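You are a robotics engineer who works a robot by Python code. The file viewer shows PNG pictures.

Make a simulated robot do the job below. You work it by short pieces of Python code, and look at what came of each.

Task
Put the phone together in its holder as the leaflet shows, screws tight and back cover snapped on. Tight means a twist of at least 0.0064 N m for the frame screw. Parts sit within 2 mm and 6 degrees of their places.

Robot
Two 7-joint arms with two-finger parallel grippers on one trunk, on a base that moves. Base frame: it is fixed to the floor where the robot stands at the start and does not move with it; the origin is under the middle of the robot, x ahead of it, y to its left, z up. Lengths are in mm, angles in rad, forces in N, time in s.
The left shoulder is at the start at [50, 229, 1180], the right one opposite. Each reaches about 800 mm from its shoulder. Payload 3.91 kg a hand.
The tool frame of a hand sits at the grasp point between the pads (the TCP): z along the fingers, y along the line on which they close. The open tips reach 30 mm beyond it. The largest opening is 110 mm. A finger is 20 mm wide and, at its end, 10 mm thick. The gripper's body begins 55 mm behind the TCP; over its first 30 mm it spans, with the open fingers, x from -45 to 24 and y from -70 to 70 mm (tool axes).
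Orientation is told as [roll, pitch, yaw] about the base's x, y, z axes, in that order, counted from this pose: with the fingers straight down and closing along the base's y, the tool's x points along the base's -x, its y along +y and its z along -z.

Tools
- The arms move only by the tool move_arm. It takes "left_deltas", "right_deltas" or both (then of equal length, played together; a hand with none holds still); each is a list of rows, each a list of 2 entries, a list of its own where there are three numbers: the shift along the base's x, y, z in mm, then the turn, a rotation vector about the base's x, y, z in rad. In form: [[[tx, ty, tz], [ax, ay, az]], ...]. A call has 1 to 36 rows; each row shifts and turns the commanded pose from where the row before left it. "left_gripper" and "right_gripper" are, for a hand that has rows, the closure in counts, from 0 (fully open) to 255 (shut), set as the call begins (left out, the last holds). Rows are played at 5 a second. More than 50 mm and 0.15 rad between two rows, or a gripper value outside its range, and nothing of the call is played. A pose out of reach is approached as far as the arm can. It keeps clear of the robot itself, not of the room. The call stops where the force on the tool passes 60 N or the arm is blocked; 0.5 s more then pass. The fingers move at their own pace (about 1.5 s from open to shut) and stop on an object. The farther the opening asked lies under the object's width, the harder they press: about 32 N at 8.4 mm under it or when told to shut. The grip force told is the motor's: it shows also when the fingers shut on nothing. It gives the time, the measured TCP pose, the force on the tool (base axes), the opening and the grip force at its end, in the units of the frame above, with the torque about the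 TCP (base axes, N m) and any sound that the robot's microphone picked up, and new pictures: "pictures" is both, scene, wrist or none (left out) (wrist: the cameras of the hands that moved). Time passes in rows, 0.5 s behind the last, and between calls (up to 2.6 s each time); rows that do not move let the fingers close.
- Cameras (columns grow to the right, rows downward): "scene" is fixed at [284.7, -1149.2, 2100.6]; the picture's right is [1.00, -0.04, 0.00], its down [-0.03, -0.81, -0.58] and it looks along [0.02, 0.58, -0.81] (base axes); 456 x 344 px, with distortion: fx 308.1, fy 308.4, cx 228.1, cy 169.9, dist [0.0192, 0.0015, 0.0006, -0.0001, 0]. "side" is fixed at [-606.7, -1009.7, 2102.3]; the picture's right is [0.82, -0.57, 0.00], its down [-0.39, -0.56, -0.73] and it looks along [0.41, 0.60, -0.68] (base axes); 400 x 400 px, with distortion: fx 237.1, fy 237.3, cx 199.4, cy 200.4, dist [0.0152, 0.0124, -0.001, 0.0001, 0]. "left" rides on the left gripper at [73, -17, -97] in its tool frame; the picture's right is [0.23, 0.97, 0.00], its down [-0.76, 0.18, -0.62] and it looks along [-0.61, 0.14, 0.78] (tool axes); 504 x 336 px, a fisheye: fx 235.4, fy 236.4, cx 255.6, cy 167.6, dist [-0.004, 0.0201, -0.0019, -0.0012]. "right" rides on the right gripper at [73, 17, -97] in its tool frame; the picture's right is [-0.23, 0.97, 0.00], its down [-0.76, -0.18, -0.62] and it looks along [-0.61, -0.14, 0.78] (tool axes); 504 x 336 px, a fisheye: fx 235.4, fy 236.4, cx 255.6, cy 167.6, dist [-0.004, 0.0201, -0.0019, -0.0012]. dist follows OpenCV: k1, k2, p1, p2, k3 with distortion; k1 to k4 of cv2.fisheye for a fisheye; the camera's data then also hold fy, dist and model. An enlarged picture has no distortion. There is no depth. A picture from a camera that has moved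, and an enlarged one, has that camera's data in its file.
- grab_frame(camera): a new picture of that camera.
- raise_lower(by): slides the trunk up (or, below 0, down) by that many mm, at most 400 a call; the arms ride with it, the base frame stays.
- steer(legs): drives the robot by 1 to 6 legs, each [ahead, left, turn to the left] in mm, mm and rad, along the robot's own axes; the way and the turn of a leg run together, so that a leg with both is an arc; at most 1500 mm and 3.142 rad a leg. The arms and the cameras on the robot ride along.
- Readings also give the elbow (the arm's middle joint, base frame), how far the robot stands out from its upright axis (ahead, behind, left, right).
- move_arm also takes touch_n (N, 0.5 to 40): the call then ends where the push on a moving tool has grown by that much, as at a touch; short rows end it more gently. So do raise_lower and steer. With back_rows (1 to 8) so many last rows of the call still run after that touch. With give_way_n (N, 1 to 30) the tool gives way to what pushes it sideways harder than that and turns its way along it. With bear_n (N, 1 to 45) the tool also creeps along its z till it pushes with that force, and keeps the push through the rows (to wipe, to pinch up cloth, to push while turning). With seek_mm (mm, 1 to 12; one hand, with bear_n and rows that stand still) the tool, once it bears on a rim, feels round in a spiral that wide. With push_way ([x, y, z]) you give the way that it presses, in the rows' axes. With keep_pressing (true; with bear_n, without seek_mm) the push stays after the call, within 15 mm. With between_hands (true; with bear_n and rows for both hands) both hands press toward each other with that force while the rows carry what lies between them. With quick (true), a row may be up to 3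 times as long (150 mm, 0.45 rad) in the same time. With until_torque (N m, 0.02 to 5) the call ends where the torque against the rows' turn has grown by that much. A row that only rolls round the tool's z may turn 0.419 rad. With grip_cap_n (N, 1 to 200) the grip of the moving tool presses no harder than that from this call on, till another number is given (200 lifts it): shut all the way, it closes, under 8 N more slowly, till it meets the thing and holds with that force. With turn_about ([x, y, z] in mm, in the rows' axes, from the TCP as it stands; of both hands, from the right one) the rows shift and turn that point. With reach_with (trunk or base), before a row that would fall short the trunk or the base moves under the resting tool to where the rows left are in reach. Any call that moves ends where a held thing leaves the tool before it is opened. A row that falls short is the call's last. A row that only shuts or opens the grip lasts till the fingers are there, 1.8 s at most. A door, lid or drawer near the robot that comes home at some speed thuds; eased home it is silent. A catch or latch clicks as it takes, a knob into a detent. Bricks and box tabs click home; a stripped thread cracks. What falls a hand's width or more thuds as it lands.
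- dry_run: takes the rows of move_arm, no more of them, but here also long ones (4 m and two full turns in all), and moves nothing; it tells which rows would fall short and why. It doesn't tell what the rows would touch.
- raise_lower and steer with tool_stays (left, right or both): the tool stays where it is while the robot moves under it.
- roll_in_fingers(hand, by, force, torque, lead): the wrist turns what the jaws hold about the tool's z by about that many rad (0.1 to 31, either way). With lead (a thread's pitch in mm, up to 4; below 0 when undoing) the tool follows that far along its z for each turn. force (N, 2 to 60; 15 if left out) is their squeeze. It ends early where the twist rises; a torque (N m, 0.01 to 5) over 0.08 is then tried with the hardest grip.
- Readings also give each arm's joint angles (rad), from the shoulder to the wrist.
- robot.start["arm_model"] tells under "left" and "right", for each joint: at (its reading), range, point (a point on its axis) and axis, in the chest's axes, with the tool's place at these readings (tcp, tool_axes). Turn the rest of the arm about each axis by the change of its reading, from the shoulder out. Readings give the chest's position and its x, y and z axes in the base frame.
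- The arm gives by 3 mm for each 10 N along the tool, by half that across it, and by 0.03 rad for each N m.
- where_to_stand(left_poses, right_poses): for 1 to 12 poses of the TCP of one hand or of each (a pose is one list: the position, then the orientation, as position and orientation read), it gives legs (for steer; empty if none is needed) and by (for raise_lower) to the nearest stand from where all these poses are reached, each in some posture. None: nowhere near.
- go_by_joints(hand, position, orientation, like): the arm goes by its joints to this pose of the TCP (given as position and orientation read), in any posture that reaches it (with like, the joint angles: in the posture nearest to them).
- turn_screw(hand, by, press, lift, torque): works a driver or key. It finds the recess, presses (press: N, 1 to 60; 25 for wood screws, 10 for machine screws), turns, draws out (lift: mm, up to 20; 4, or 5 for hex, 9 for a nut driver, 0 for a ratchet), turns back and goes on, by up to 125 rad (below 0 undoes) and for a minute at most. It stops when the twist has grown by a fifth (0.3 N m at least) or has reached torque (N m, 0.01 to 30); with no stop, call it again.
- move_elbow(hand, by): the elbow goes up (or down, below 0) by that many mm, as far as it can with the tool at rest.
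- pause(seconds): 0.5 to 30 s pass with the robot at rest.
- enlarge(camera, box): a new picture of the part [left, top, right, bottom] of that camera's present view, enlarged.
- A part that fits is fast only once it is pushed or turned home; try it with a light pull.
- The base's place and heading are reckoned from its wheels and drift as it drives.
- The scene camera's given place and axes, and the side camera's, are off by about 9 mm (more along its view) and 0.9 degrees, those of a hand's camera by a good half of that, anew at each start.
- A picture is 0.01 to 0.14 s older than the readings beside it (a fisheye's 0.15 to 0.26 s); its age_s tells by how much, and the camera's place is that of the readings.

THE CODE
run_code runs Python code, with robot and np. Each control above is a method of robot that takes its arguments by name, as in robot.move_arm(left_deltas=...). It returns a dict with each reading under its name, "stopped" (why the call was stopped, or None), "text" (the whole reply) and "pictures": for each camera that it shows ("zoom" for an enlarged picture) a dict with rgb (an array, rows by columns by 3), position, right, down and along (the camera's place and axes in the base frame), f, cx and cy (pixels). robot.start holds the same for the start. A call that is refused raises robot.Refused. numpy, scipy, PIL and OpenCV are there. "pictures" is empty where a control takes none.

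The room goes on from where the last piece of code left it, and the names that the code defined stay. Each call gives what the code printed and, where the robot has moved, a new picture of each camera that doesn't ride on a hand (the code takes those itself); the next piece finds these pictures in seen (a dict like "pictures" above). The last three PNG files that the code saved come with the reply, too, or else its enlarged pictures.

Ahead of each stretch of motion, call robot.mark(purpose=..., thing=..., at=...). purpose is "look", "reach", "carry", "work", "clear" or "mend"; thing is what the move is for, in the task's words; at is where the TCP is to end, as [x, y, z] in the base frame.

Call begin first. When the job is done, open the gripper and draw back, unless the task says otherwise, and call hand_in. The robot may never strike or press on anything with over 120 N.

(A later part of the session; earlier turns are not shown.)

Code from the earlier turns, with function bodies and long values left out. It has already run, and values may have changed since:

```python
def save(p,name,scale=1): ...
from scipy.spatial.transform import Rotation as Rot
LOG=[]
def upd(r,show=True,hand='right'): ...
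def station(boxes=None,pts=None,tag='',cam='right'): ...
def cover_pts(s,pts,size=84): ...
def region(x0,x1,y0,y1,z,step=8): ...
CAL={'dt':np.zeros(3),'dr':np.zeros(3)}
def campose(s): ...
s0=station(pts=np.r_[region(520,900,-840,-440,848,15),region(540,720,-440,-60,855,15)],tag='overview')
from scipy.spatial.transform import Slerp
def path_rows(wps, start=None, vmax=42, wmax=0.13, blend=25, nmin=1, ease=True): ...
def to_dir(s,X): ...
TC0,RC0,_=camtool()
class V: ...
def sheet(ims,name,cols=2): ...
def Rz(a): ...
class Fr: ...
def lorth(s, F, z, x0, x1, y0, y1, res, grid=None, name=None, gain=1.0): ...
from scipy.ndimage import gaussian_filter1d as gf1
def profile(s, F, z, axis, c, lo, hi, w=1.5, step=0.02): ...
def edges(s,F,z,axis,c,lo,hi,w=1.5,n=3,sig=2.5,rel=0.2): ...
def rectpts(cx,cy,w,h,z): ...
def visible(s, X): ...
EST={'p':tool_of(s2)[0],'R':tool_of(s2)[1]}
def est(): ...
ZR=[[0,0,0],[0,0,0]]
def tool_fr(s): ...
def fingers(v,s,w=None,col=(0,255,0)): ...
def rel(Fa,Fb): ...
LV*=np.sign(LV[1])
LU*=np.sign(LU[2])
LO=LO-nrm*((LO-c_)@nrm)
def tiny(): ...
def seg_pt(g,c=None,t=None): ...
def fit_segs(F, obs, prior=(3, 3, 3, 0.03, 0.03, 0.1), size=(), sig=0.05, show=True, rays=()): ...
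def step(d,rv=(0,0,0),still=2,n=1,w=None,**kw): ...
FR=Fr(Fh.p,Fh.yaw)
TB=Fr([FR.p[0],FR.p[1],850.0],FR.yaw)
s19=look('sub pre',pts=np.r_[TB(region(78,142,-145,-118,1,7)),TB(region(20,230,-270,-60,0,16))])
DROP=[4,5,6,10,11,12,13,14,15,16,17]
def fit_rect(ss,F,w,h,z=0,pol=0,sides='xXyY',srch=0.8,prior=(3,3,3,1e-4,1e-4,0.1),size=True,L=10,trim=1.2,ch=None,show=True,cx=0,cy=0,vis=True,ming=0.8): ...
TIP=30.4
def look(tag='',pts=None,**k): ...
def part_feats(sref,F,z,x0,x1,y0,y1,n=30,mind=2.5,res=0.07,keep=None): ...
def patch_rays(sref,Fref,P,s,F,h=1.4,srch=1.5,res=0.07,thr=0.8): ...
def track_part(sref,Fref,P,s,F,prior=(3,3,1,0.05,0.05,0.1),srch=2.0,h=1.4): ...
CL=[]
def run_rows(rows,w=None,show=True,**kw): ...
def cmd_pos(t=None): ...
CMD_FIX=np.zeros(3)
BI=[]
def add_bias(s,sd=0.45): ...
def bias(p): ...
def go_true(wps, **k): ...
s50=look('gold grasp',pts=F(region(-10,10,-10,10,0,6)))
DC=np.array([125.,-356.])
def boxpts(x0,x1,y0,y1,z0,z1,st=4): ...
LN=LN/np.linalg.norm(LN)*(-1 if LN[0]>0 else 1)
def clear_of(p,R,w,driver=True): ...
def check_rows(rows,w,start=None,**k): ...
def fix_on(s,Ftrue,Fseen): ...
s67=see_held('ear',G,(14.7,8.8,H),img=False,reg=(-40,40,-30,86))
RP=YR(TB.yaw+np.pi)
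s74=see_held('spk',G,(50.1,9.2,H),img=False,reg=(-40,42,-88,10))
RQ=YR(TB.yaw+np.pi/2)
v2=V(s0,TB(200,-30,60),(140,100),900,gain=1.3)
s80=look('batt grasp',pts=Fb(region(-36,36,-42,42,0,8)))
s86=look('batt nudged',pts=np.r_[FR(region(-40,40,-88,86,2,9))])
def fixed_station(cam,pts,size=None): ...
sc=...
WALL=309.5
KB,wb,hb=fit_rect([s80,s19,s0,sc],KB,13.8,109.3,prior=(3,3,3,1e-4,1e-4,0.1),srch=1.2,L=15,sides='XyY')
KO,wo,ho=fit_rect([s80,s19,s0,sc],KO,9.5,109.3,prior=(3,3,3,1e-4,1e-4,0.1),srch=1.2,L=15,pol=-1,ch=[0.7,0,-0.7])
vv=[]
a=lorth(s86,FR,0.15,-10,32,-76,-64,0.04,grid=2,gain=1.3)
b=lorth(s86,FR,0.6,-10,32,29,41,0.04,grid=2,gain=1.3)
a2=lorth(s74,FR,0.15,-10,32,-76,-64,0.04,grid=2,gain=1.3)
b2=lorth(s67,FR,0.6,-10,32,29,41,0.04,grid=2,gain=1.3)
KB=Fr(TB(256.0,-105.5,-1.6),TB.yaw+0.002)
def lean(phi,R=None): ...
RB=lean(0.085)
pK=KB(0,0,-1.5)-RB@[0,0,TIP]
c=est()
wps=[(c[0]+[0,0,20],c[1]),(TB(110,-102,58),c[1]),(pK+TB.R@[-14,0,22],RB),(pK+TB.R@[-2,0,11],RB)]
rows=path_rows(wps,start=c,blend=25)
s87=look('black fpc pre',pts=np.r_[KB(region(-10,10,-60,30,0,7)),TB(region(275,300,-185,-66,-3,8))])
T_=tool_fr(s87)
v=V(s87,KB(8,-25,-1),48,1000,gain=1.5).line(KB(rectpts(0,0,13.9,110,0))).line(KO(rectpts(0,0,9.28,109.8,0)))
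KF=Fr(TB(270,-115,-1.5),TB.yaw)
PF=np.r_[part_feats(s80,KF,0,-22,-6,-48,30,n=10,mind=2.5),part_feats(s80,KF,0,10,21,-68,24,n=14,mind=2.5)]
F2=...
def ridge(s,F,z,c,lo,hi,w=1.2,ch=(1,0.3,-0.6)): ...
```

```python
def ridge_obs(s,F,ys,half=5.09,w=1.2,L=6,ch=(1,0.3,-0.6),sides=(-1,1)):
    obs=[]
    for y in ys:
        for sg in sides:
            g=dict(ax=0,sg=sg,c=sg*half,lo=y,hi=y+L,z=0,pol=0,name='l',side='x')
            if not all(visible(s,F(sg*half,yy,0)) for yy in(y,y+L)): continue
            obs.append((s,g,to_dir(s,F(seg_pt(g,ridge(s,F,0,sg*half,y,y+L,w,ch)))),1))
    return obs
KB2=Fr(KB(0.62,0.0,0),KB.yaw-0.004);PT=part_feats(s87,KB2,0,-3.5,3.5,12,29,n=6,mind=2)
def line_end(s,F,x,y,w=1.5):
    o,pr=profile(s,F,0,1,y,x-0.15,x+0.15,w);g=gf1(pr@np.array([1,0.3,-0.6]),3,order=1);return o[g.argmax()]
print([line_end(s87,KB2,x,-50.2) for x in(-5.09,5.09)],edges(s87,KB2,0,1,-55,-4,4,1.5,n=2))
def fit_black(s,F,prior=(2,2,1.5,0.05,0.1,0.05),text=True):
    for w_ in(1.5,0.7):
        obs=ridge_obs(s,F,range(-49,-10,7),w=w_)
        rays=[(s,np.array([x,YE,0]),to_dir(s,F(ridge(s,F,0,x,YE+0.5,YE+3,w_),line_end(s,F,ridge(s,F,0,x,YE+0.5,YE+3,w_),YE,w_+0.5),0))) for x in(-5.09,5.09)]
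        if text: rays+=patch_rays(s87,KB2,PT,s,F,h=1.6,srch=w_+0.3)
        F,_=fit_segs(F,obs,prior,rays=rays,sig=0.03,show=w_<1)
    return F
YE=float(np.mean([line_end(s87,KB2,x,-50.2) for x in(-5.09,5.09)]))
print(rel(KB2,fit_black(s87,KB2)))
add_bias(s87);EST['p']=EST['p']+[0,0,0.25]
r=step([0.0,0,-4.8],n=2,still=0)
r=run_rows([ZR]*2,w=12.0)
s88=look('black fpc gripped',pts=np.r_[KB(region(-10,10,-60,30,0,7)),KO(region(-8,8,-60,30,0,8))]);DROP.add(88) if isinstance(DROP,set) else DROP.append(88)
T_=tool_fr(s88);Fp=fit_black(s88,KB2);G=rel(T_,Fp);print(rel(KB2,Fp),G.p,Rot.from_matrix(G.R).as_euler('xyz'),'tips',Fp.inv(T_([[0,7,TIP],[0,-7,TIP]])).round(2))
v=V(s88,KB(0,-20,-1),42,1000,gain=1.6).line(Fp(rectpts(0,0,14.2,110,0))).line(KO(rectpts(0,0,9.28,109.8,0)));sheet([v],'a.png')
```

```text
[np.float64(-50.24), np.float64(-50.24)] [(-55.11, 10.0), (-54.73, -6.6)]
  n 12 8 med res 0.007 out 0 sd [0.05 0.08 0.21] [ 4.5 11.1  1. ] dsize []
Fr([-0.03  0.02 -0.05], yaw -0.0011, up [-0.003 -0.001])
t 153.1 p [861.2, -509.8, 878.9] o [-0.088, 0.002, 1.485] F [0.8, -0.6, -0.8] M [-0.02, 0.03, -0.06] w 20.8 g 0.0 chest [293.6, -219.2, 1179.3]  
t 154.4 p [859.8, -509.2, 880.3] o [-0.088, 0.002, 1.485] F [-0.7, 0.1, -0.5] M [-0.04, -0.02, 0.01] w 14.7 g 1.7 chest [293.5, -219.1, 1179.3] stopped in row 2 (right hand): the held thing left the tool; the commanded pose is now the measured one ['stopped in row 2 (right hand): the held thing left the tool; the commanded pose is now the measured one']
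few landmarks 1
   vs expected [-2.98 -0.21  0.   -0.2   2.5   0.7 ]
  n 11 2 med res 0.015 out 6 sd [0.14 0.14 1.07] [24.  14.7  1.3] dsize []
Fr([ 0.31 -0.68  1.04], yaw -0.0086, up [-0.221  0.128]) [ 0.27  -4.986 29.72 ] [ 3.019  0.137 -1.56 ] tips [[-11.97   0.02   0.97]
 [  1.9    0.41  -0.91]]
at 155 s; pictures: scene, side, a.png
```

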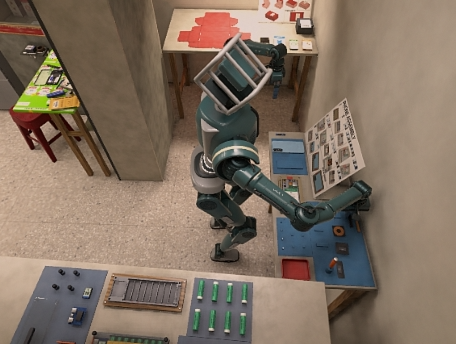

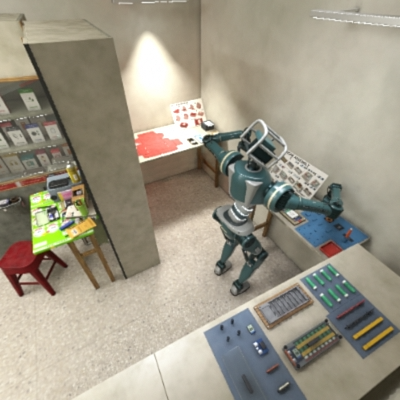

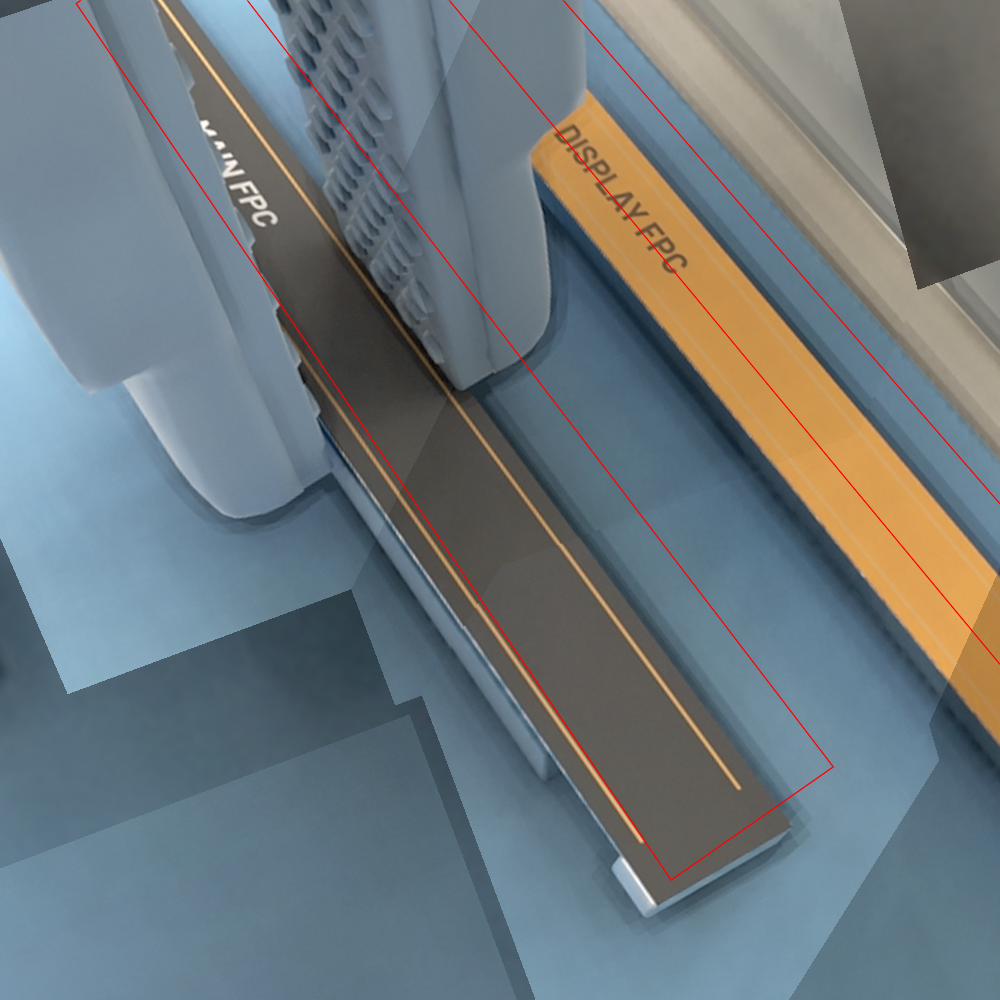

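```python
print(LOG[-1]['text'][:900])
s88.pop('Cb');s88.pop('Rb');C,R=campose(s87);s88['Cb']=C+[-0.5,0,-4.3];s88['Rb']=R.copy()
PO=part_feats(s87,KO,0,-3,3,9,22,n=6,mind=2.0);PO=np.r_[PO,[[4.6,-54.7,0],[-4.6,-54.7,0]]]
F2=track_part(s87,KO,PO,s88,KO,prior=(3,3,3,0.001,0.001,0.002),srch=3.0,h=2.0);print(rel(KO,F2));fix_on(s88,KO,F2)
T_=tool_fr(s88);print('tips',KB2.inv(T_([[0,7.35,TIP],[0,-7.35,TIP]])).round(2))
v=V(s88,KB(0,-20,-1),42,1000,gain=1.6).line(KB2(rectpts(0,0,14.2,110,0))).line(KO(rectpts(0,0,9.28,109.8,0)));fingers(v,s88)
v2=V(s88,KB(0,-50,-1),14,700,gain=1.8).line(KB2(rectpts(0,0,14.2,110,0)));v3=V(s88,KB(0,-8,-1),16,700,gain=1.8);sheet([v],'a.png');sheet([v2,v3],'b.png')
```

```text
time_s: 154.4
left_position: [572.9, 111.4, 1099.0]
left_orientation: [0.0, -0.001, 0.009]
left_force: [0.5, -0.1, 0.1]
left_mean force: [0.0, 0.22, -0.07]
left_moment: [0.04, 0.0, 0.01]
left_gripper_width: 110.0
left_grip_force: 0.1
left_joint angles: [1.513, 1.501, -1.059, 2.342, -1.244, 1.894, -2.246]
left_elbow: [376.7, 320.2, 1187.9]
right_position: [859.8, -509.2, 880.3]
right_orientation: [-0.088, 0.002, 1.485]
right_force: [-0.7, 0.1, -0.5]
right_mean force: [-0.2, -0.1, 1.03]
right_moment: [-0.04, -0.02, 0.01]
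right_gripper_width: 14.7
right_grip_force: 1.7
right_joint angles: [1.306, 0.754, -1.492, 1.283, -1.785, 1.346, 2.21]
right_elbow: [580.3, -642.6, 1113.9]
right joints allow a turn about the tool's z of: [0.698, -5.236]
trunk travel left (down, up): [-400.0, 103.0]
robot x, y, heading: [291.3, -222.2, 0.008]
stands out: [616.0, 295.0, 601.0, 489.0]
chest position: [293.5,
Traceback (most recent call last):
  File "code189", line 3, in <module>
    s88.pop('Cb');s88.pop('Rb');C,R=campose(s87);s88['Cb']=C+[-0.5,0,-4.3];s88['Rb']=R.copy()
    ~~~~~~~^^^^^^
KeyError: 'Cb'
at 155 s; pictures: none, as the robot has not moved
```

```python
C,R=campose(s87);s88['Cb']=C+[-0.5,0,-4.3];s88['Rb']=R.copy()
PO=part_feats(s87,KO,0,-3,3,9,22,n=6,mind=2.0);PO=np.r_[PO,[[4.6,-54.7,0],[-4.6,-54.7,0]]]
F2=track_part(s87,KO,PO,s88,KO,prior=(3,3,3,0.001,0.001,0.002),srch=3.0,h=2.0);print(rel(KO,F2));fix_on(s88,KO,F2)
T_=tool_fr(s88);print('tips',KB2.inv(T_([[0,7.35,TIP],[0,-7.35,TIP]])).round(2))
v=V(s88,KB(0,-20,-1),42,1000,gain=1.6).line(KB2(rectpts(0,0,14.2,110,0))).line(KO(rectpts(0,0,9.28,109.8,0)));fingers(v,s88)
v2=V(s88,KB(0,-50,-1),14,700,gain=1.8).line(KB2(rectpts(0,0,14.2,110,0)));v3=V(s88,KB(0,-8,-1),16,700,gain=1.8);sheet([v],'a.png');sheet([v2,v3],'b.png')
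```

```text
n 0 4 med res 0.001 out 0 sd [0.03 0.02 0.06] [1.  1.  0.6] dsize []
Fr([-0.51 -1.2  -0.58], yaw 0.0001, up [0. 0.])
tips [[-7.44  0.73 -1.31]
 [ 7.2   0.75  0.03]]
at 155 s; pictures: a.png, b.png
```

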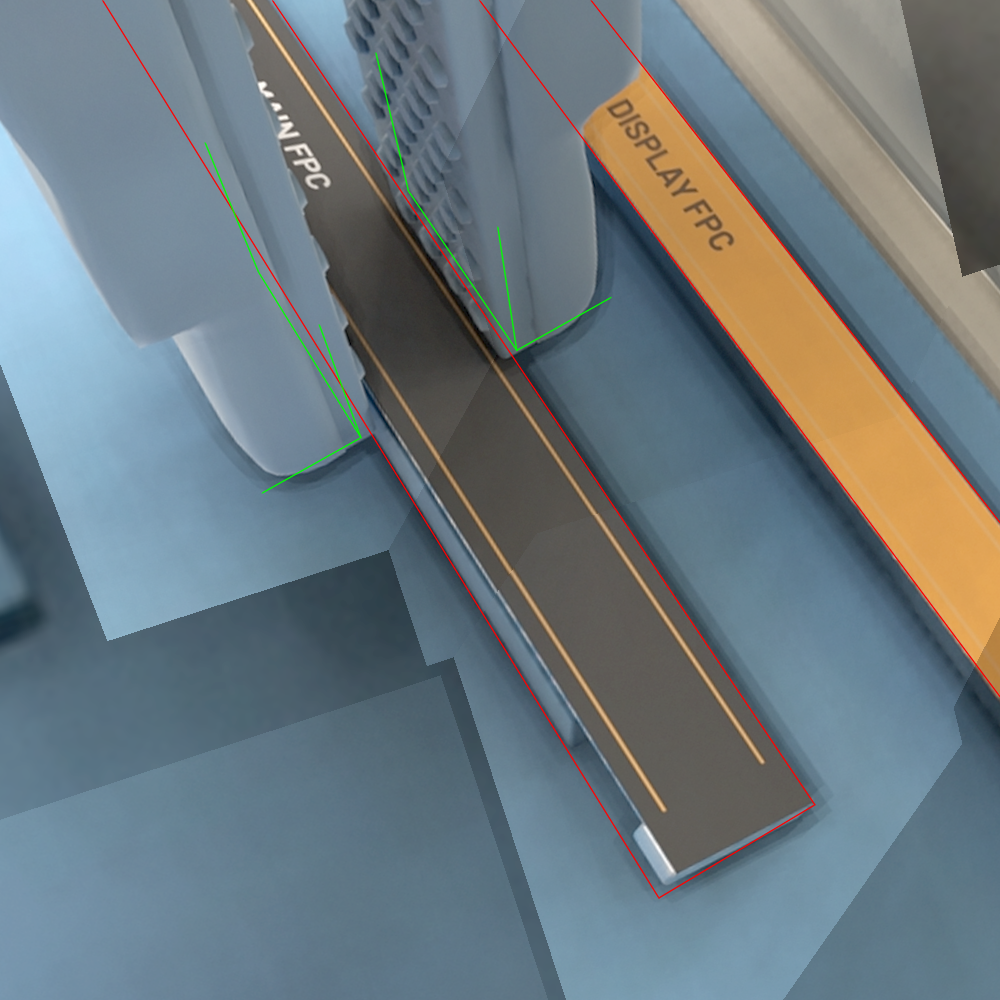

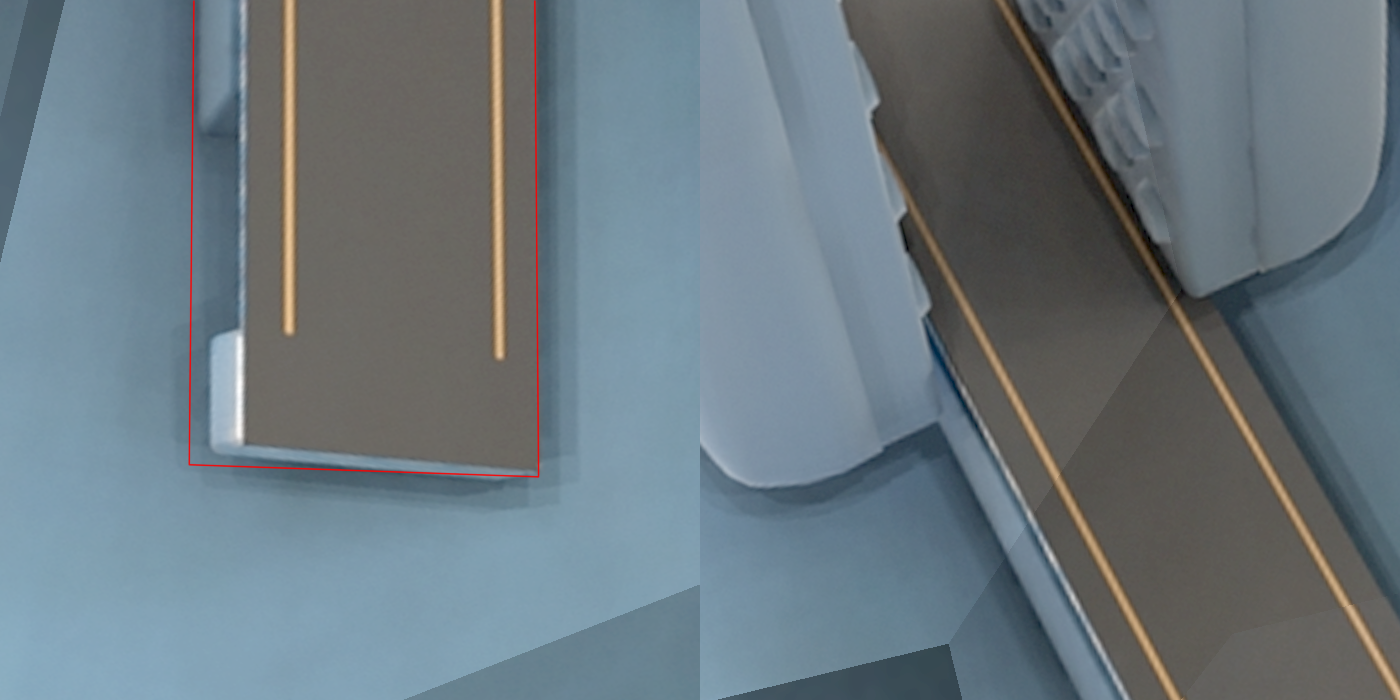

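```python
r=upd(robot.pause(seconds=0.5))
def look_by(tag,sref,Fref,Pk,pts,guess=(0,0,0),srch=3.0,prior=(3,3,3,0.001,0.001,0.002),h=2.0):
    s=station(tag=tag);DROP.add(s['id']) if isinstance(DROP,set) else DROP.append(s['id'])
    tc=TC0+RC0@CAL['dt'];rc=RC0@Rot.from_rotvec(CAL['dr']).as_matrix()
    s['Cb']=EST['p']+guess+EST['R']@tc;s['Rb']=EST['R']@rc;cover_pts(s,pts)
    F2=track_part(sref,Fref,Pk,s,Fref,prior=prior,srch=srch,h=h);print('  fix',rel(Fref,F2));fix_on(s,Fref,F2);return s
ptsK=np.r_[KB(region(-10,10,-60,30,0,7)),KO(region(-8,8,-60,30,0,8))]
s89=look_by('black rest',s87,KO,PO,ptsK)
T_=tool_fr(s89);print('tips',KB2.inv(T_([[0,s89['w']/2,TIP],[0,-s89['w']/2,TIP]])).round(2))
v=V(s89,KB(0,-20,-1),42,1000,gain=1.6).line(KB2(rectpts(0,0,14.2,110,0))).line(KO(rectpts(0,0,9.28,109.8,0)));fingers(v,s89);sheet([v],'a.png')
```

```text
t 155.1 stop None | p [859.8, -509.3, 880.2] o [-0.088, 0.002, 1.485] F [0.1, 0.2, 0.4] M [-0.02, 0.03, 0.02] w 12.0 g 0.1
  n 0 4 med res 0.001 out 0 sd [0.03 0.02 0.06] [1.  1.  0.6] dsize []
  fix Fr([ 0.04 -0.02  0.05], yaw 0.0003, up [ 0. -0.])
tips [[-6.13  0.76 -1.24]
 [ 5.82  0.77 -0.14]]
at 155 s; pictures: scene, side, a.png
```

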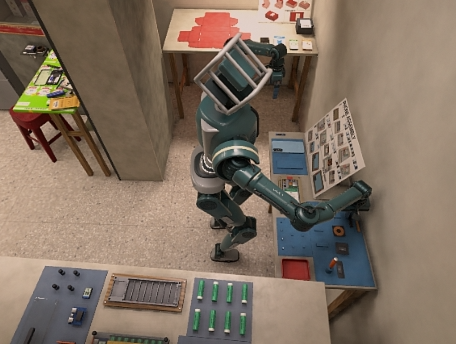

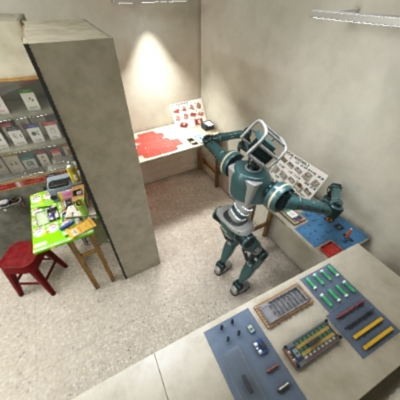

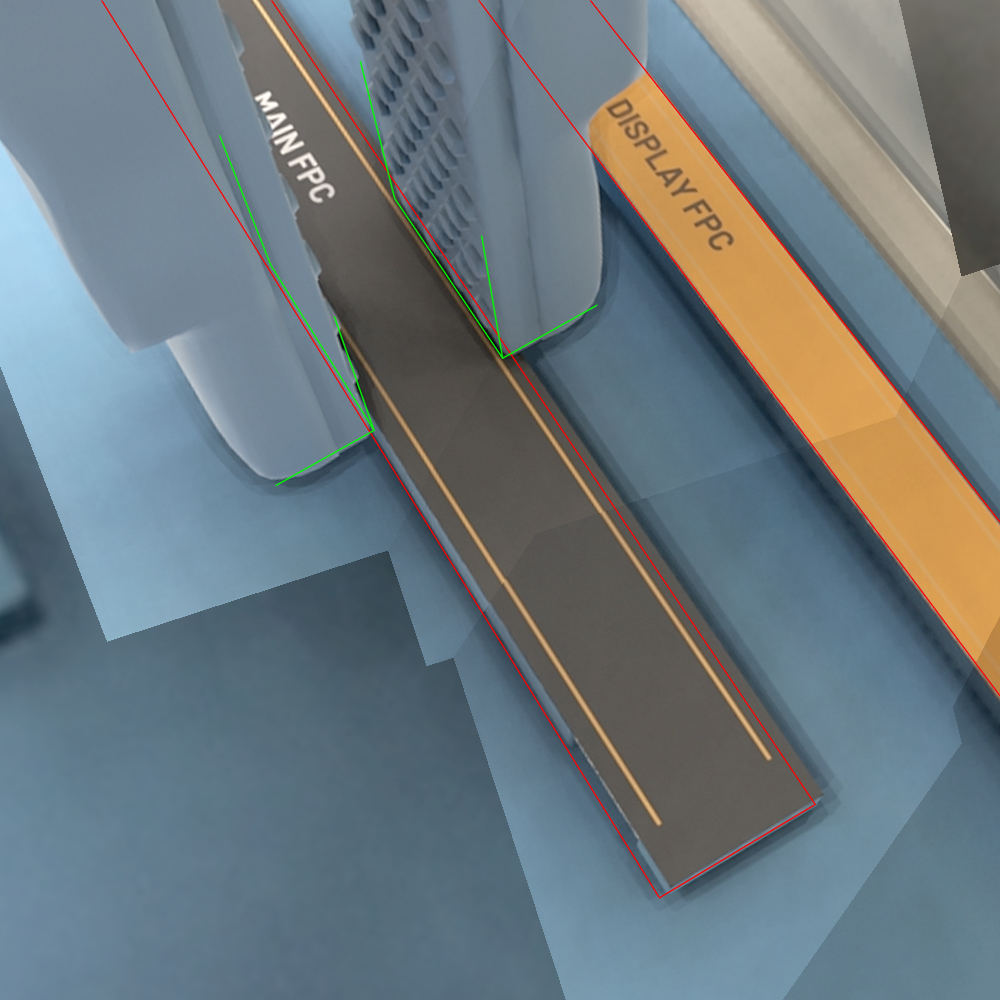

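```python
def resync():
    global CMD_FIX
    CMD_FIX=CMD_FIX+(EST['p']-bias(EST['p'])-cmd_pos())
resync()
F0=fit_black(s89,Fr(KB2(1,0,0),KB2.yaw),prior=(2,2,0.3,0.003,0.003,0.05));print(rel(KB2,F0))
robot.mark(purpose='mend',thing='black cable (MAIN FPC)',at=(EST['p']+[1,0,-1.8]).round(1).tolist())
r=run_rows([ZR,[[0.9,0,-1.9],[0,0,0]],ZR],w=21)
s90=look_by('black deeper',s87,KO,PO,ptsK)
T_=tool_fr(s90);F0=fit_black(s90,F0,prior=(2,2,0.3,0.003,0.003,0.05));print(rel(KB2,F0));print('tips',F0.inv(T_([[0,7,TIP],[0,-7,TIP]])).round(2));tiny()
```

```text
n 10 2 med res 0.009 out 0 sd [0.06 0.04 0.2 ] [2.8 2.9 1.1] dsize []
Fr([ 0.75 -0.03 -0.04], yaw 0.0058, up [0.001 0.   ])
t 156.7 p [860.7, -508.8, 877.8] o [-0.092, 0.003, 1.486] F [-0.6, 0.1, 0.1] M [0.0, 0.0, 0.01] w 20.8 g 0.0 chest [293.5, -219.2, 1179.3]  
  n 0 4 med res 0.002 out 0 sd [0.03 0.02 0.06] [1.  1.  0.6] dsize []
  fix Fr([-0.03 -0.02  0.05], yaw -0.0005, up [-0.  0.])
  n 12 8 med res 0.002 out 0 sd [0.02 0.04 0.09] [2.  2.8 0.5] dsize []
Fr([ 0.74 -0.02  0.16], yaw 0.0035, up [ 0.    -0.001])
tips [[-6.95  0.88 -3.44]
 [ 6.99  0.85 -2.16]]
at 157 s; pictures: scene, side, t.png
```

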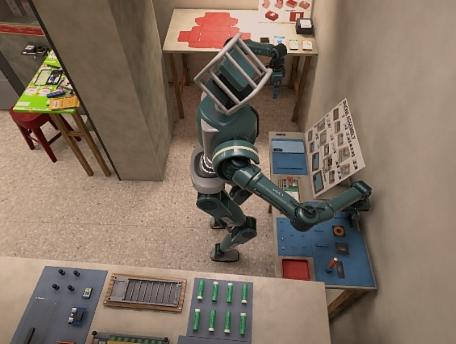

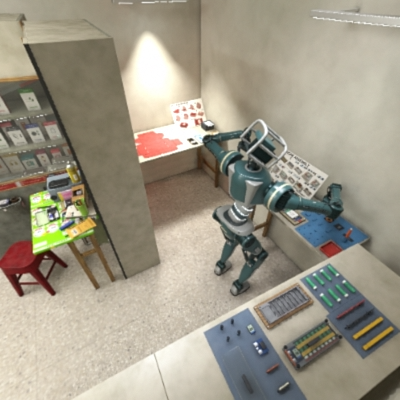

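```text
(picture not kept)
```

```python
add_bias(s90)
r=run_rows([ZR]*2,w=12.3)
s91=look_by('black gripped',s87,KO,PO,ptsK)
T_=tool_fr(s91);Fp=fit_black(s91,F0,prior=(2,2,1,0.02,0.15,0.05));G=rel(T_,Fp);print(rel(F0,Fp),G.p,Rot.from_matrix(G.R).as_euler('xyz'),'tips',Fp.inv(T_([[0,7,TIP],[0,-7,TIP]])).round(2))
v=V(s91,KB(0,-20,-1),42,1000,gain=1.6).line(Fp(rectpts(0,0,14.2,109.6,0)));sheet([v],'a.png')
```

```text
t 158.2 p [860.6, -508.9, 877.7] o [-0.092, 0.003, 1.486] F [-0.4, 0.9, 0.3] M [-0.01, 0.02, -0.03] w 14.4 g 0.0 chest [293.5, -219.2, 1179.3] stopped in row 2 (right hand): the held thing left the tool; the commanded pose is now the measured one ['stopped in row 2 (right hand): the held thing left the tool; the commanded pose is now the measured one']
  n 0 4 med res 0.001 out 0 sd [0.03 0.02 0.06] [1.  1.  0.6] dsize []
  fix Fr([ 0.93  0.01 -0.2 ], yaw 0.0001, up [0. 0.])
  n 11 2 med res 0.006 out 0 sd [0.2  0.11 0.78] [10.2 19.8  2.6] dsize []
Fr([-1.12 -0.04 -0.18], yaw -0.0016, up [-0.003  0.001]) [ 0.799 -0.119 27.892] [-3.138 -0.089 -1.572] tips [[-6.87  0.79 -3.14]
 [ 7.08  0.79 -1.89]]
at 158 s; pictures: scene, side, a.png
```

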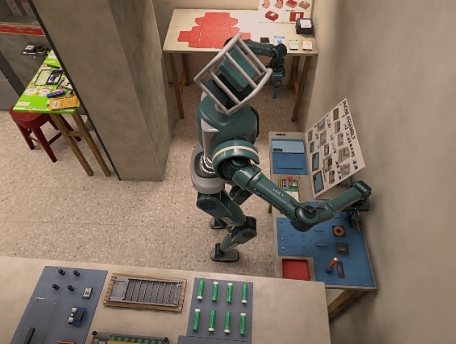

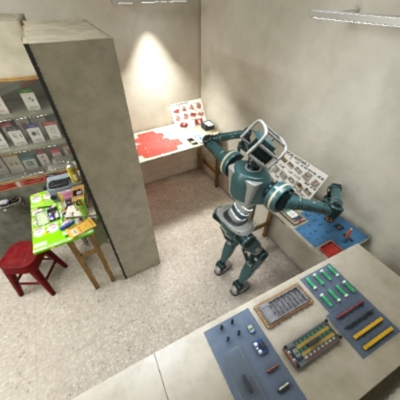

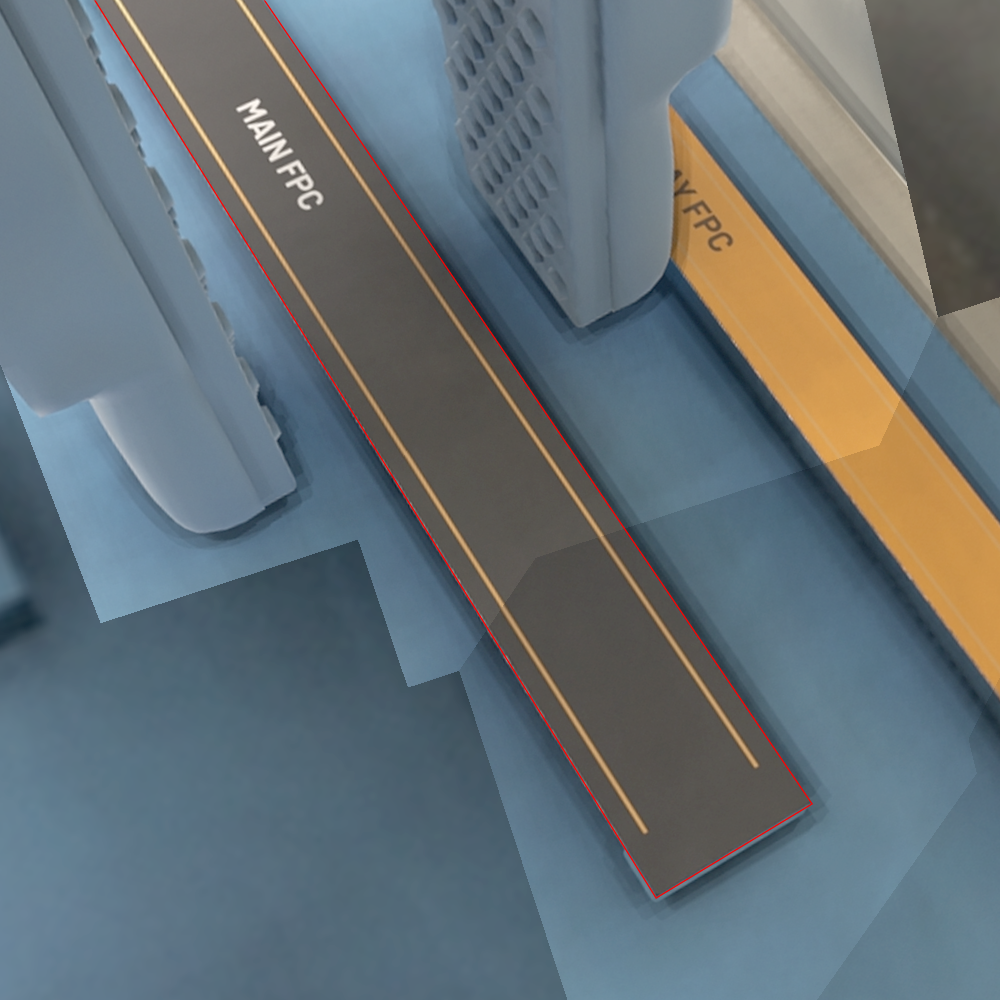

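```python
print(LOG[-1]['text'][-700:])
resync()
r=upd(robot.pause(seconds=0.5))
s92=look_by('black gripped',s87,KO,PO,ptsK)
T_=tool_fr(s92);Fp=fit_black(s92,Fp,prior=(2,2,1,0.02,0.15,0.05));G=rel(T_,Fp);print(rel(F0,Fp),G.p,Rot.from_matrix(G.R).as_euler('xyz'),'tips',Fp.inv(T_([[0,7,TIP],[0,-7,TIP]])).round(2))
v=V(s92,KB(0,-20,-1),42,1000,gain=1.6).line(Fp(rectpts(0,0,14.2,109.6,0)));sheet([v],'a.png')
```

```text
entation: [-0.092, 0.003, 1.486]
right_force: [-0.4, 0.9, 0.3]
right_mean force: [-0.1, 0.19, -0.03]
right_moment: [-0.01, 0.02, -0.03]
right_gripper_width: 14.4
right_grip_force: 0.0
right_joint angles: [1.3, 0.752, -1.492, 1.281, -1.787, 1.342, 2.21]
right_elbow: [578.4, -643.9, 1116.4]
right joints allow a turn about the tool's z of: [0.698, -5.236]
trunk travel left (down, up): [-400.0, 103.0]
robot x, y, heading: [291.2, -222.2, 0.008]
stands out: [616.0, 295.0, 601.0, 489.0]
chest position: [293.5, -219.2, 1179.3]
chest axes: [[1.0, 0.0083, 0.0], [-0.0083, 1.0, 0.0], [0.0, 0.0, 1.0]]
stopped in row 2 (right hand): the held thing left the tool; the commanded pose is now the measured one
t 158.7 stop None | p [860.7, -508.9, 877.8] o [-0.092, 0.003, 1.486] F [-0.5, 0.1, 0.6] M [0.02, -0.04, 0.01] w 13.9 g 2.1
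  n 0 4 med res 0.002 out 0 sd [0.03 0.02 0.06] [1.  1.  0.6] dsize []
  fix Fr([-0.03  0.06  0.05], yaw 0.0004, up [ 0. -0.])
  n 11 2 med res 0.003 out 0 sd [0.32 0.14 0.87] [ 8.7 16.8  3.2] dsize []
Fr([-1.06 -0.11 -0.19], yaw 0.0001, up [0.103 0.003]) [ 0.819 -0.143 27.858] [-3.14  -0.195 -1.574] tips [[-6.51  0.84 -3.88]
 [ 7.22  0.79 -1.16]]
at 159 s; pictures: scene, side, a.png
```

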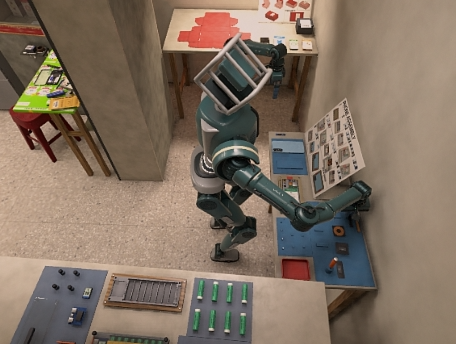

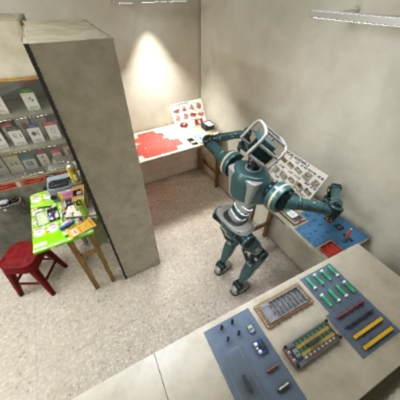

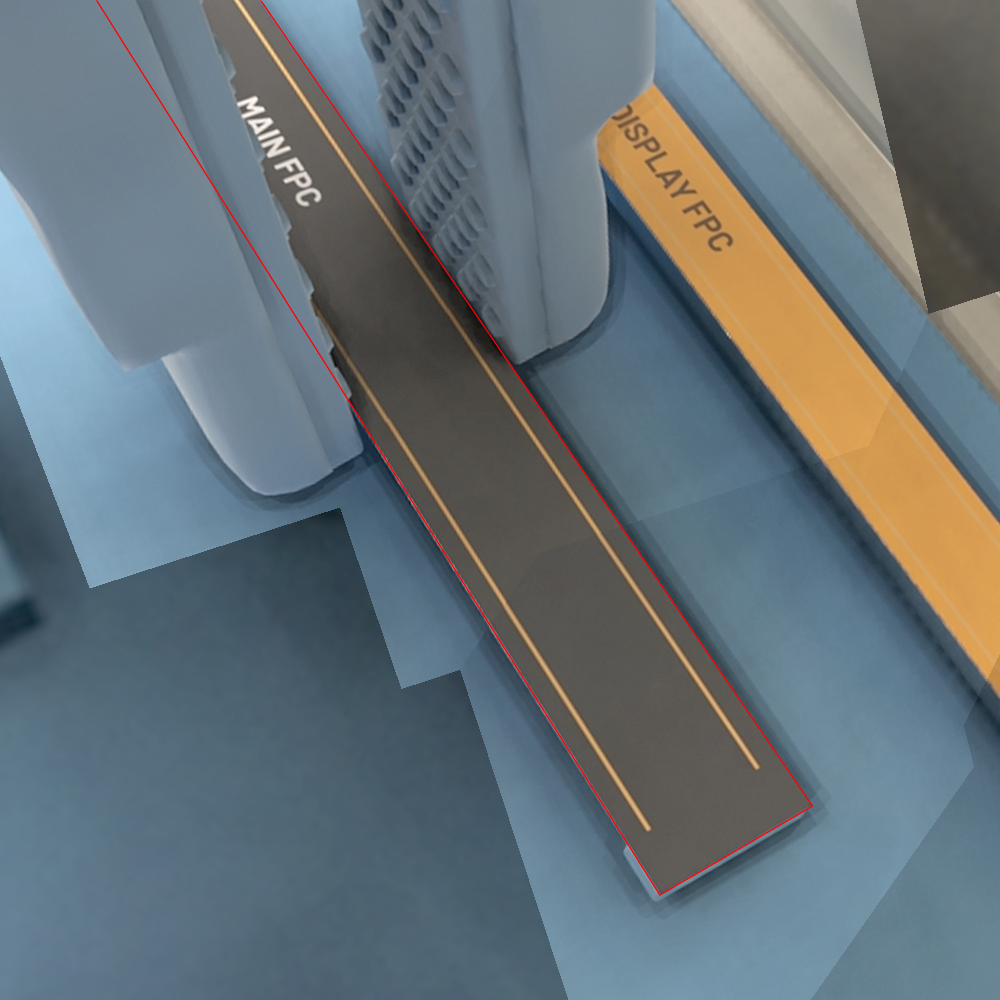

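```python
def line_end2(s,F,x,y,sg,w=1.5):
    o,pr=profile(s,F,0,1,y,x-0.2,x+0.2,w);g=gf1(pr@np.array([1,0.3,-0.6]),4,order=1)*sg;return round(float(o[g.argmax()]),2)
for s,F_ in((s87,KB2),(s90,F0),(s19,Fr(KB2(0.2,0,0),KB2.yaw+0.003)),(s0,KB2)):
    xs=[(ridge(s,F_,0,x,-48,-44),ridge(s,F_,0,x,44,48)) for x in(-5.09,5.09)]
    print(s['id'],xs,[(line_end2(s,F_,a,-50.2,1),line_end2(s,F_,b,50.2,-1)) for a,b in xs],edges(s,F_,0,1,-54.8,0,5,1.2,n=2),edges(s,F_,0,1,54.8,0,5,1.2,n=2))
for s in (s87,s80,s19,s0): print('orange',s['id'],edges(s,KO,0,1,-54.8,-3,3,1.2,n=2),edges(s,KO,0,1,54.8,-3,3,1.2,n=2))
X=np.array([b[0] for b in BI]);Y=np.array([b[1] for b in BI]);A=np.c_[np.ones(len(X)),X[:,:2]-X[:,:2].mean(0)];print(np.linalg.lstsq(A,Y,rcond=None)[0].round(4))
print([(round(c['kw'].get('right_gripper',-1)),[l for l in LOG if l['time_s']==c['t']][-1]['right_gripper_width']) for c in CL if 'right_gripper' in c['kw']])
```

```text
87 [(-5.17, -3.98), (5.01, 5.04)] [(-50.24, 51.26), (-50.24, 50.64)] [(-55.11, 9.6), (-54.72, -6.7)] [(55.15, 6.2)]
90 [(-5.09, -4.68), (5.09, 5.02)] [(-50.26, 49.94), (-50.24, 50.58)] [(-55.1, 10.5), (-54.72, -6.9)] [(53.85, 0.8), (54.09, 0.8)]
19 [(-5.13, -4.93), (5.06, 5.27)] [(-50.52, 50.4), (-50.58, 50.64)] [(-54.93, -4.2)] [(54.92, 4.6)]
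0 [(-4.77, -4.87), (5.36, 5.2)] [(-50.4, 50.22), (-50.44, 50.44)] [(-55.92, -0.4), (-54.86, -2.1)] [(55.0, 2.6)]
orange 87 [(-54.59, 15.2)] [(53.82, -0.2), (55.9, -0.3)]
orange 80 [(-54.82, 10.3)] [(55.11, -8.1)]
orange 19 [(-54.59, 3.7)] [(55.21, -6.1)]
orange 0 [(-54.58, 3.6)] [(55.22, -3.3)]
[[ 1.051 -0.13  -1.128]
 [ 0.008  0.003  0.002]
 [-0.003  0.008  0.004]]
[(167, 39.2), (155, 43.6), (218, 15.9), (218, 15.9), (237, 9.2), (224, 13.0), (213, 18.0), (232, 11.4), (217, 16.7), (209, 19.4), (227, 13.4), (210, 19.8), (220, 15.0), (239, 8.8), (221, 14.9), (219, 14.7), (239, 8.8), (219, 15.4), (218, 15.5), (238, 9.1), (220, 15.0), (217, 16.2), (236, 9.5), (220, 15.6), (88, 71.7), (111, 63.4), (93, 70.0), (207, 20.8), (227, 14.7), (206, 20.8), (226, 14.4)]
at 159 s; pictures: none, as the robot has not moved
```

```python
T_=tool_fr(s92);Cc,Rc_=campose(s92)
sc2=fixed_station('scene',T_(boxpts(-50,110,-70,70,-160,30,25)),size=56)
v=V(sc2,T_(35,0,-80),115,1100,gain=1.6)
def wire(v,F,x0,x1,y0,y1,z0,z1,col=(255,0,0)):
    for z in(z0,z1): v.line(F([[x0,y0,z],[x1,y0,z],[x1,y1,z],[x0,y1,z]]),col)
    for x in(x0,x1):
        for y in(y0,y1): v.line(F([[x,y,z0],[x,y,z1]]),col,False)
wire(v,Fr(Cc,R=Rc_),-15,15,-15,15,-30,0);wire(v,T_,-24,24,-54,54,-108,-55,(0,255,0))
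sheet([v],'a.png')
```

```text
at 159 s; pictures: a.png
```

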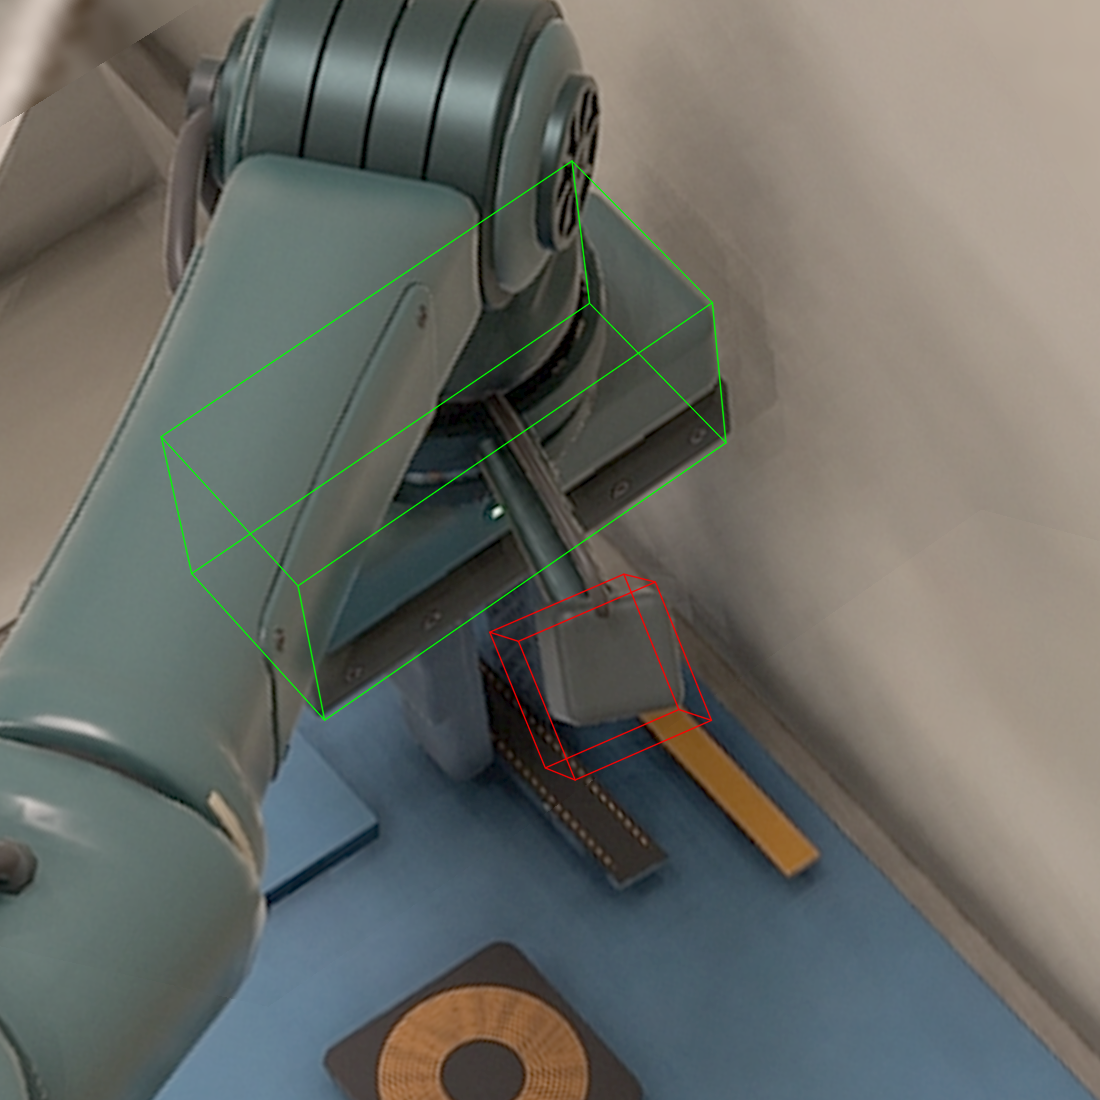

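```python
_tc=TC0+RC0@CAL['dt'];_rc=RC0@Rot.from_rotvec(CAL['dr']).as_matrix();CAMBOX=boxpts(-14,14,-14,14,-28,2)@_rc.T+_tc
def hand_pts(w):
    h=w/2+16
    return np.r_[boxpts(-24,24,-55,55,-108,-55),boxpts(-12,12,-h,h,-72,-45),boxpts(-45,-24,-19,19,-112,-55),CAMBOX,boxpts(-36,36,-36,36,-150,-108,8),boxpts(-50,50,-50,50,-240,-150,10),
                 boxpts(-10,10,w/2,w/2+10,0,30.4),boxpts(-10,10,-w/2-10,-w/2,0,30.4),boxpts(-12,12,w/2,w/2+16,-55,0),boxpts(-12,12,-w/2-16,-w/2,-55,0)]
robot.mark(purpose='mend',thing='black cable (MAIN FPC)',at=EST['p'].round(1).tolist())
resync();r=run_rows([ZR],w=21)
KBn=Fr(F0(-1.05,-0.1,-0.15),F0.yaw);print(TB.inv(KBn.p),KBn.yaw-TB.yaw)
RB2=lean(np.radians(24),Rz(KBn.yaw-TB.yaw)@RP);pK2=KBn(-2.4,0,-2.3)-RB2@[-9.8,0,TIP];print(clear_of(pK2,RB2,110))
c=est();Rm=Slerp([0,1],Rot.from_matrix([c[1],RB2]))(0.5).as_matrix()
wps=[(c[0]+TB.R@[-3,0,18],c[1]),((c[0]+pK2)/2+TB.R@[-14,-3,24],Rm),(pK2+TB.R@[-5,0,20],RB2),(pK2+[0,0,13],RB2)]
rows=path_rows(wps,start=c,blend=12);check_rows(rows,110);check_rows(rows[:3],21);print(robot.dry_run(right_deltas=rows)['text']);print([np.round(np.cumsum([r[0] for r in rows],0)[k],1) for k in range(4)])
```

```text
t 159.3 p [860.7, -508.9, 877.8] o [-0.092, 0.003, 1.486] F [0.0, 0.2, -0.1] M [-0.03, 0.0, 0.01] w 21.3 g 0.0 chest [293.5, -219.2, 1179.3]  
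[ 256.306 -105.62    -1.592] 0.001485599192155948
[190.641 193.758   0.823   9.302  -4.013]
clear: driver, its stand, leaflet, wall, lowest z [165.3 189.9   0.  -13.9  -4.6] at [0 7 3 0 0] of 14
clear: driver, its stand, leaflet, wall, lowest z [165.3 194.7   3.7   7.1  -0.5] at [0 0 2 0 0] of 3
every row is in reach
[array([-1.9,  0.2, 11.2]), array([-3.3,  0.1, 15.3]), array([-6. , -0.3, 19.1]), array([-9.3, -0.9, 21.4])]
at 159 s; pictures: scene, side
```

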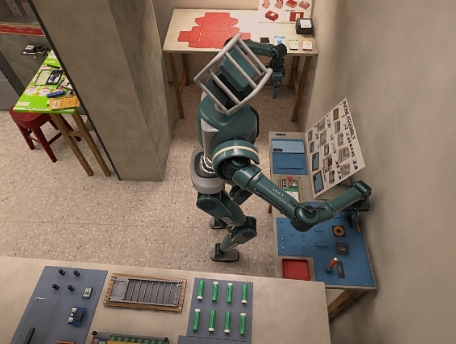

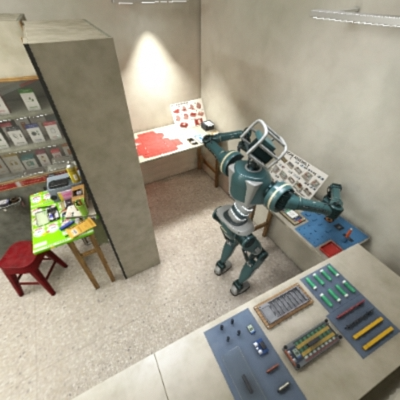

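```python
def clear_of(p,R,w,driver=True):
    P=hand_pts(w)@R.T+p;T=TB.inv(P);r=np.hypot(*(T[:,:2]-DC).T)
    d1=np.hypot(np.maximum(r-8,0),np.maximum(T[:,2]-117,0)).min() if driver else 999;d2=np.hypot(np.maximum(r-13,0),np.maximum(T[:,2]-29,0)).min()
    Q=P-LO;a=Q@LV;b=Q@LU;n=Q@LN;dl=np.sqrt(np.maximum(np.maximum(7-a,a-455),0)**2+np.maximum(b-330,0)**2+np.maximum(n,0)**2).min()
    return np.array([d1,d2,dl,WALL-T[:,0].max(),T[:,2].min()])
def check_rows(rows,w,start=None,w0=None,**k):
    p,R=start or est();out=[]
    for i,(d,v) in enumerate(rows):
        ww=w if w0 is None else w0+np.clip(w-w0,-16*(i+2),16*(i+2))
        for f in(0.5,1): out.append(clear_of(p+np.array(d)*f,Rot.from_rotvec(np.array(v)*f).as_matrix()@R,ww,**k))
        p=p+d;R=Rot.from_rotvec(v).as_matrix()@R
    print('clear: driver, its stand, leaflet, wall, lowest z',np.min(out,0).round(1),'at',np.argmin(out,0)//2,'of',len(rows));return np.min(out,0)
c=est();a=(c[0]+TB.R@[-18,-8,24],lean(0.1,Rz(0.2)@c[1]));Rm=Slerp([0,1],Rot.from_matrix([a[1],RB2]))(0.5).as_matrix()
w1=[(c[0]+TB.R@[-1,0,12],c[1]),a];check_rows(path_rows(w1,start=c,blend=12),21)
w2=[((a[0]+pK2)/2+TB.R@[-8,-6,14],Rm),(pK2+TB.R@[-5,0,20],RB2),(pK2+[0,0,13],RB2)]
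m=check_rows(path_rows(w2,start=a,blend=12),110,start=a,w0=21)
assert m[2]>8 and m[3]>6 and m[4]>2
robot.mark(purpose='reach',thing='black cable (MAIN FPC)',at=pK2.round(1).tolist())
r=go_true(w1);r=go_true(w2,tail=(pK2+[0,0,5],[0.45,0.35,0.2]),still=3,w=110)
```

```text
clear: driver, its stand, leaflet, wall, lowest z [151.2 190.3  35.2   6.7  -1.8] at [3 3 0 0 0] of 4
clear: driver, its stand, leaflet, wall, lowest z [152.4 183.   14.8   9.3   8.8] at [ 0  5  9 11  4] of 12
t 160.4 p [841.5, -515.0, 902.9] o [-0.187, 0.024, 1.687] F [1.4, 0.5, -0.6] M [-0.01, -0.03, 0.0] w 21.3 g 0.0 chest [293.5, -219.2, 1179.3]  
t 164.1 p [854.6, -510.0, 885.8] o [0.006, 0.422, 3.056] F [0.7, 0.1, -0.6] M [0.02, 0.0, 0.02] w 110.0 g 0.0 chest [294.0, -219.5, 1180.4]
at 164 s; pictures: scene, side
```

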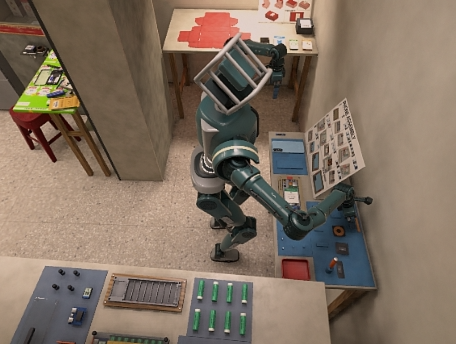

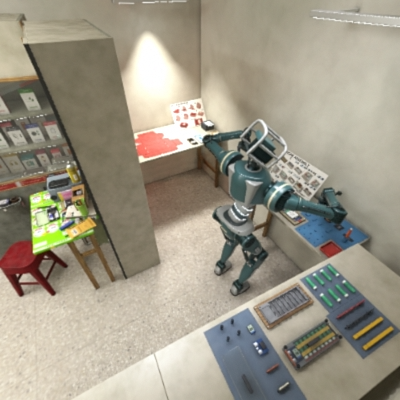

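```python
ptsK2=np.r_[KB(region(-14,20,-66,66,0,8)),KO(region(-8,8,-60,60,0,8))]
s93=look_by('black ends',s87,KO,PO,ptsK2,srch=3.5)
T_=tool_fr(s93)
def fit_black2(s,F,prior=(2,2,1.5,0.05,0.1,0.05)):
    for w_ in(1.8,0.7):
        obs=ridge_obs(s,F,range(-48,44,9),w=w_)
        rays=[]
        for x in(-5.09,5.09):
            for y,sg in((-50.24,1),(50.6,-1)):
                if not visible(s,F(x,y,0)): continue
                xr=ridge(s,F,0,x,min(y+sg*2,y+sg*5),max(y+sg*2,y+sg*5),w_);rays.append((s,np.array([x,y,0]),to_dir(s,F(xr,line_end2(s,F,xr,y,sg,w_+0.5),0))))
        F,_=fit_segs(F,obs,prior,rays=rays*2,sig=0.03,show=w_<1)
    return F
Fp=fit_black2(s93,KBn,prior=(2,2,2,0.002,0.002,0.05));print(rel(KBn,Fp))
print('corners',Fp.inv(T_([[-9.8,55.5,TIP],[-9.8,-55.5,TIP]])).round(2),'ends',edges(s93,Fp,0,1,-54.8,-4,4,1.2,n=2),edges(s93,Fp,0,1,55,-4,4,1.2,n=2))
vv=[fingers(V(s93,Fp(4,e*55,0),15,700,gain=1.7,up=TB.R[:,0]).line(Fp(rectpts(0,0.15,14.1,109.8,0))),s93,110.2) for e in(1,-1)]
sheet(vv,'a.png');save(s93['full'],'b.png',2)
```

```text
n 0 4 med res 0.003 out 1 sd [0.02 0.02 0.09] [1.  1.  0.5] dsize []
  fix Fr([1.86 0.81 0.19], yaw 0.0035, up [-0.  0.])
  n 22 8 med res 0.006 out 0 sd [0.01 0.03 0.05] [1.8 1.9 0.3] dsize []
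Fr([-0.23 -0.03  0.62], yaw 0.0020, up [-0.  0.])
corners [[ -4.27 -56.15   1.93]
 [ -3.65  54.84   1.87]] ends [(-54.91, -1.1), (-54.68, 1.8)] [(55.14, 0.8), (55.69, 0.6)]
at 164 s; pictures: a.png, b.png
```

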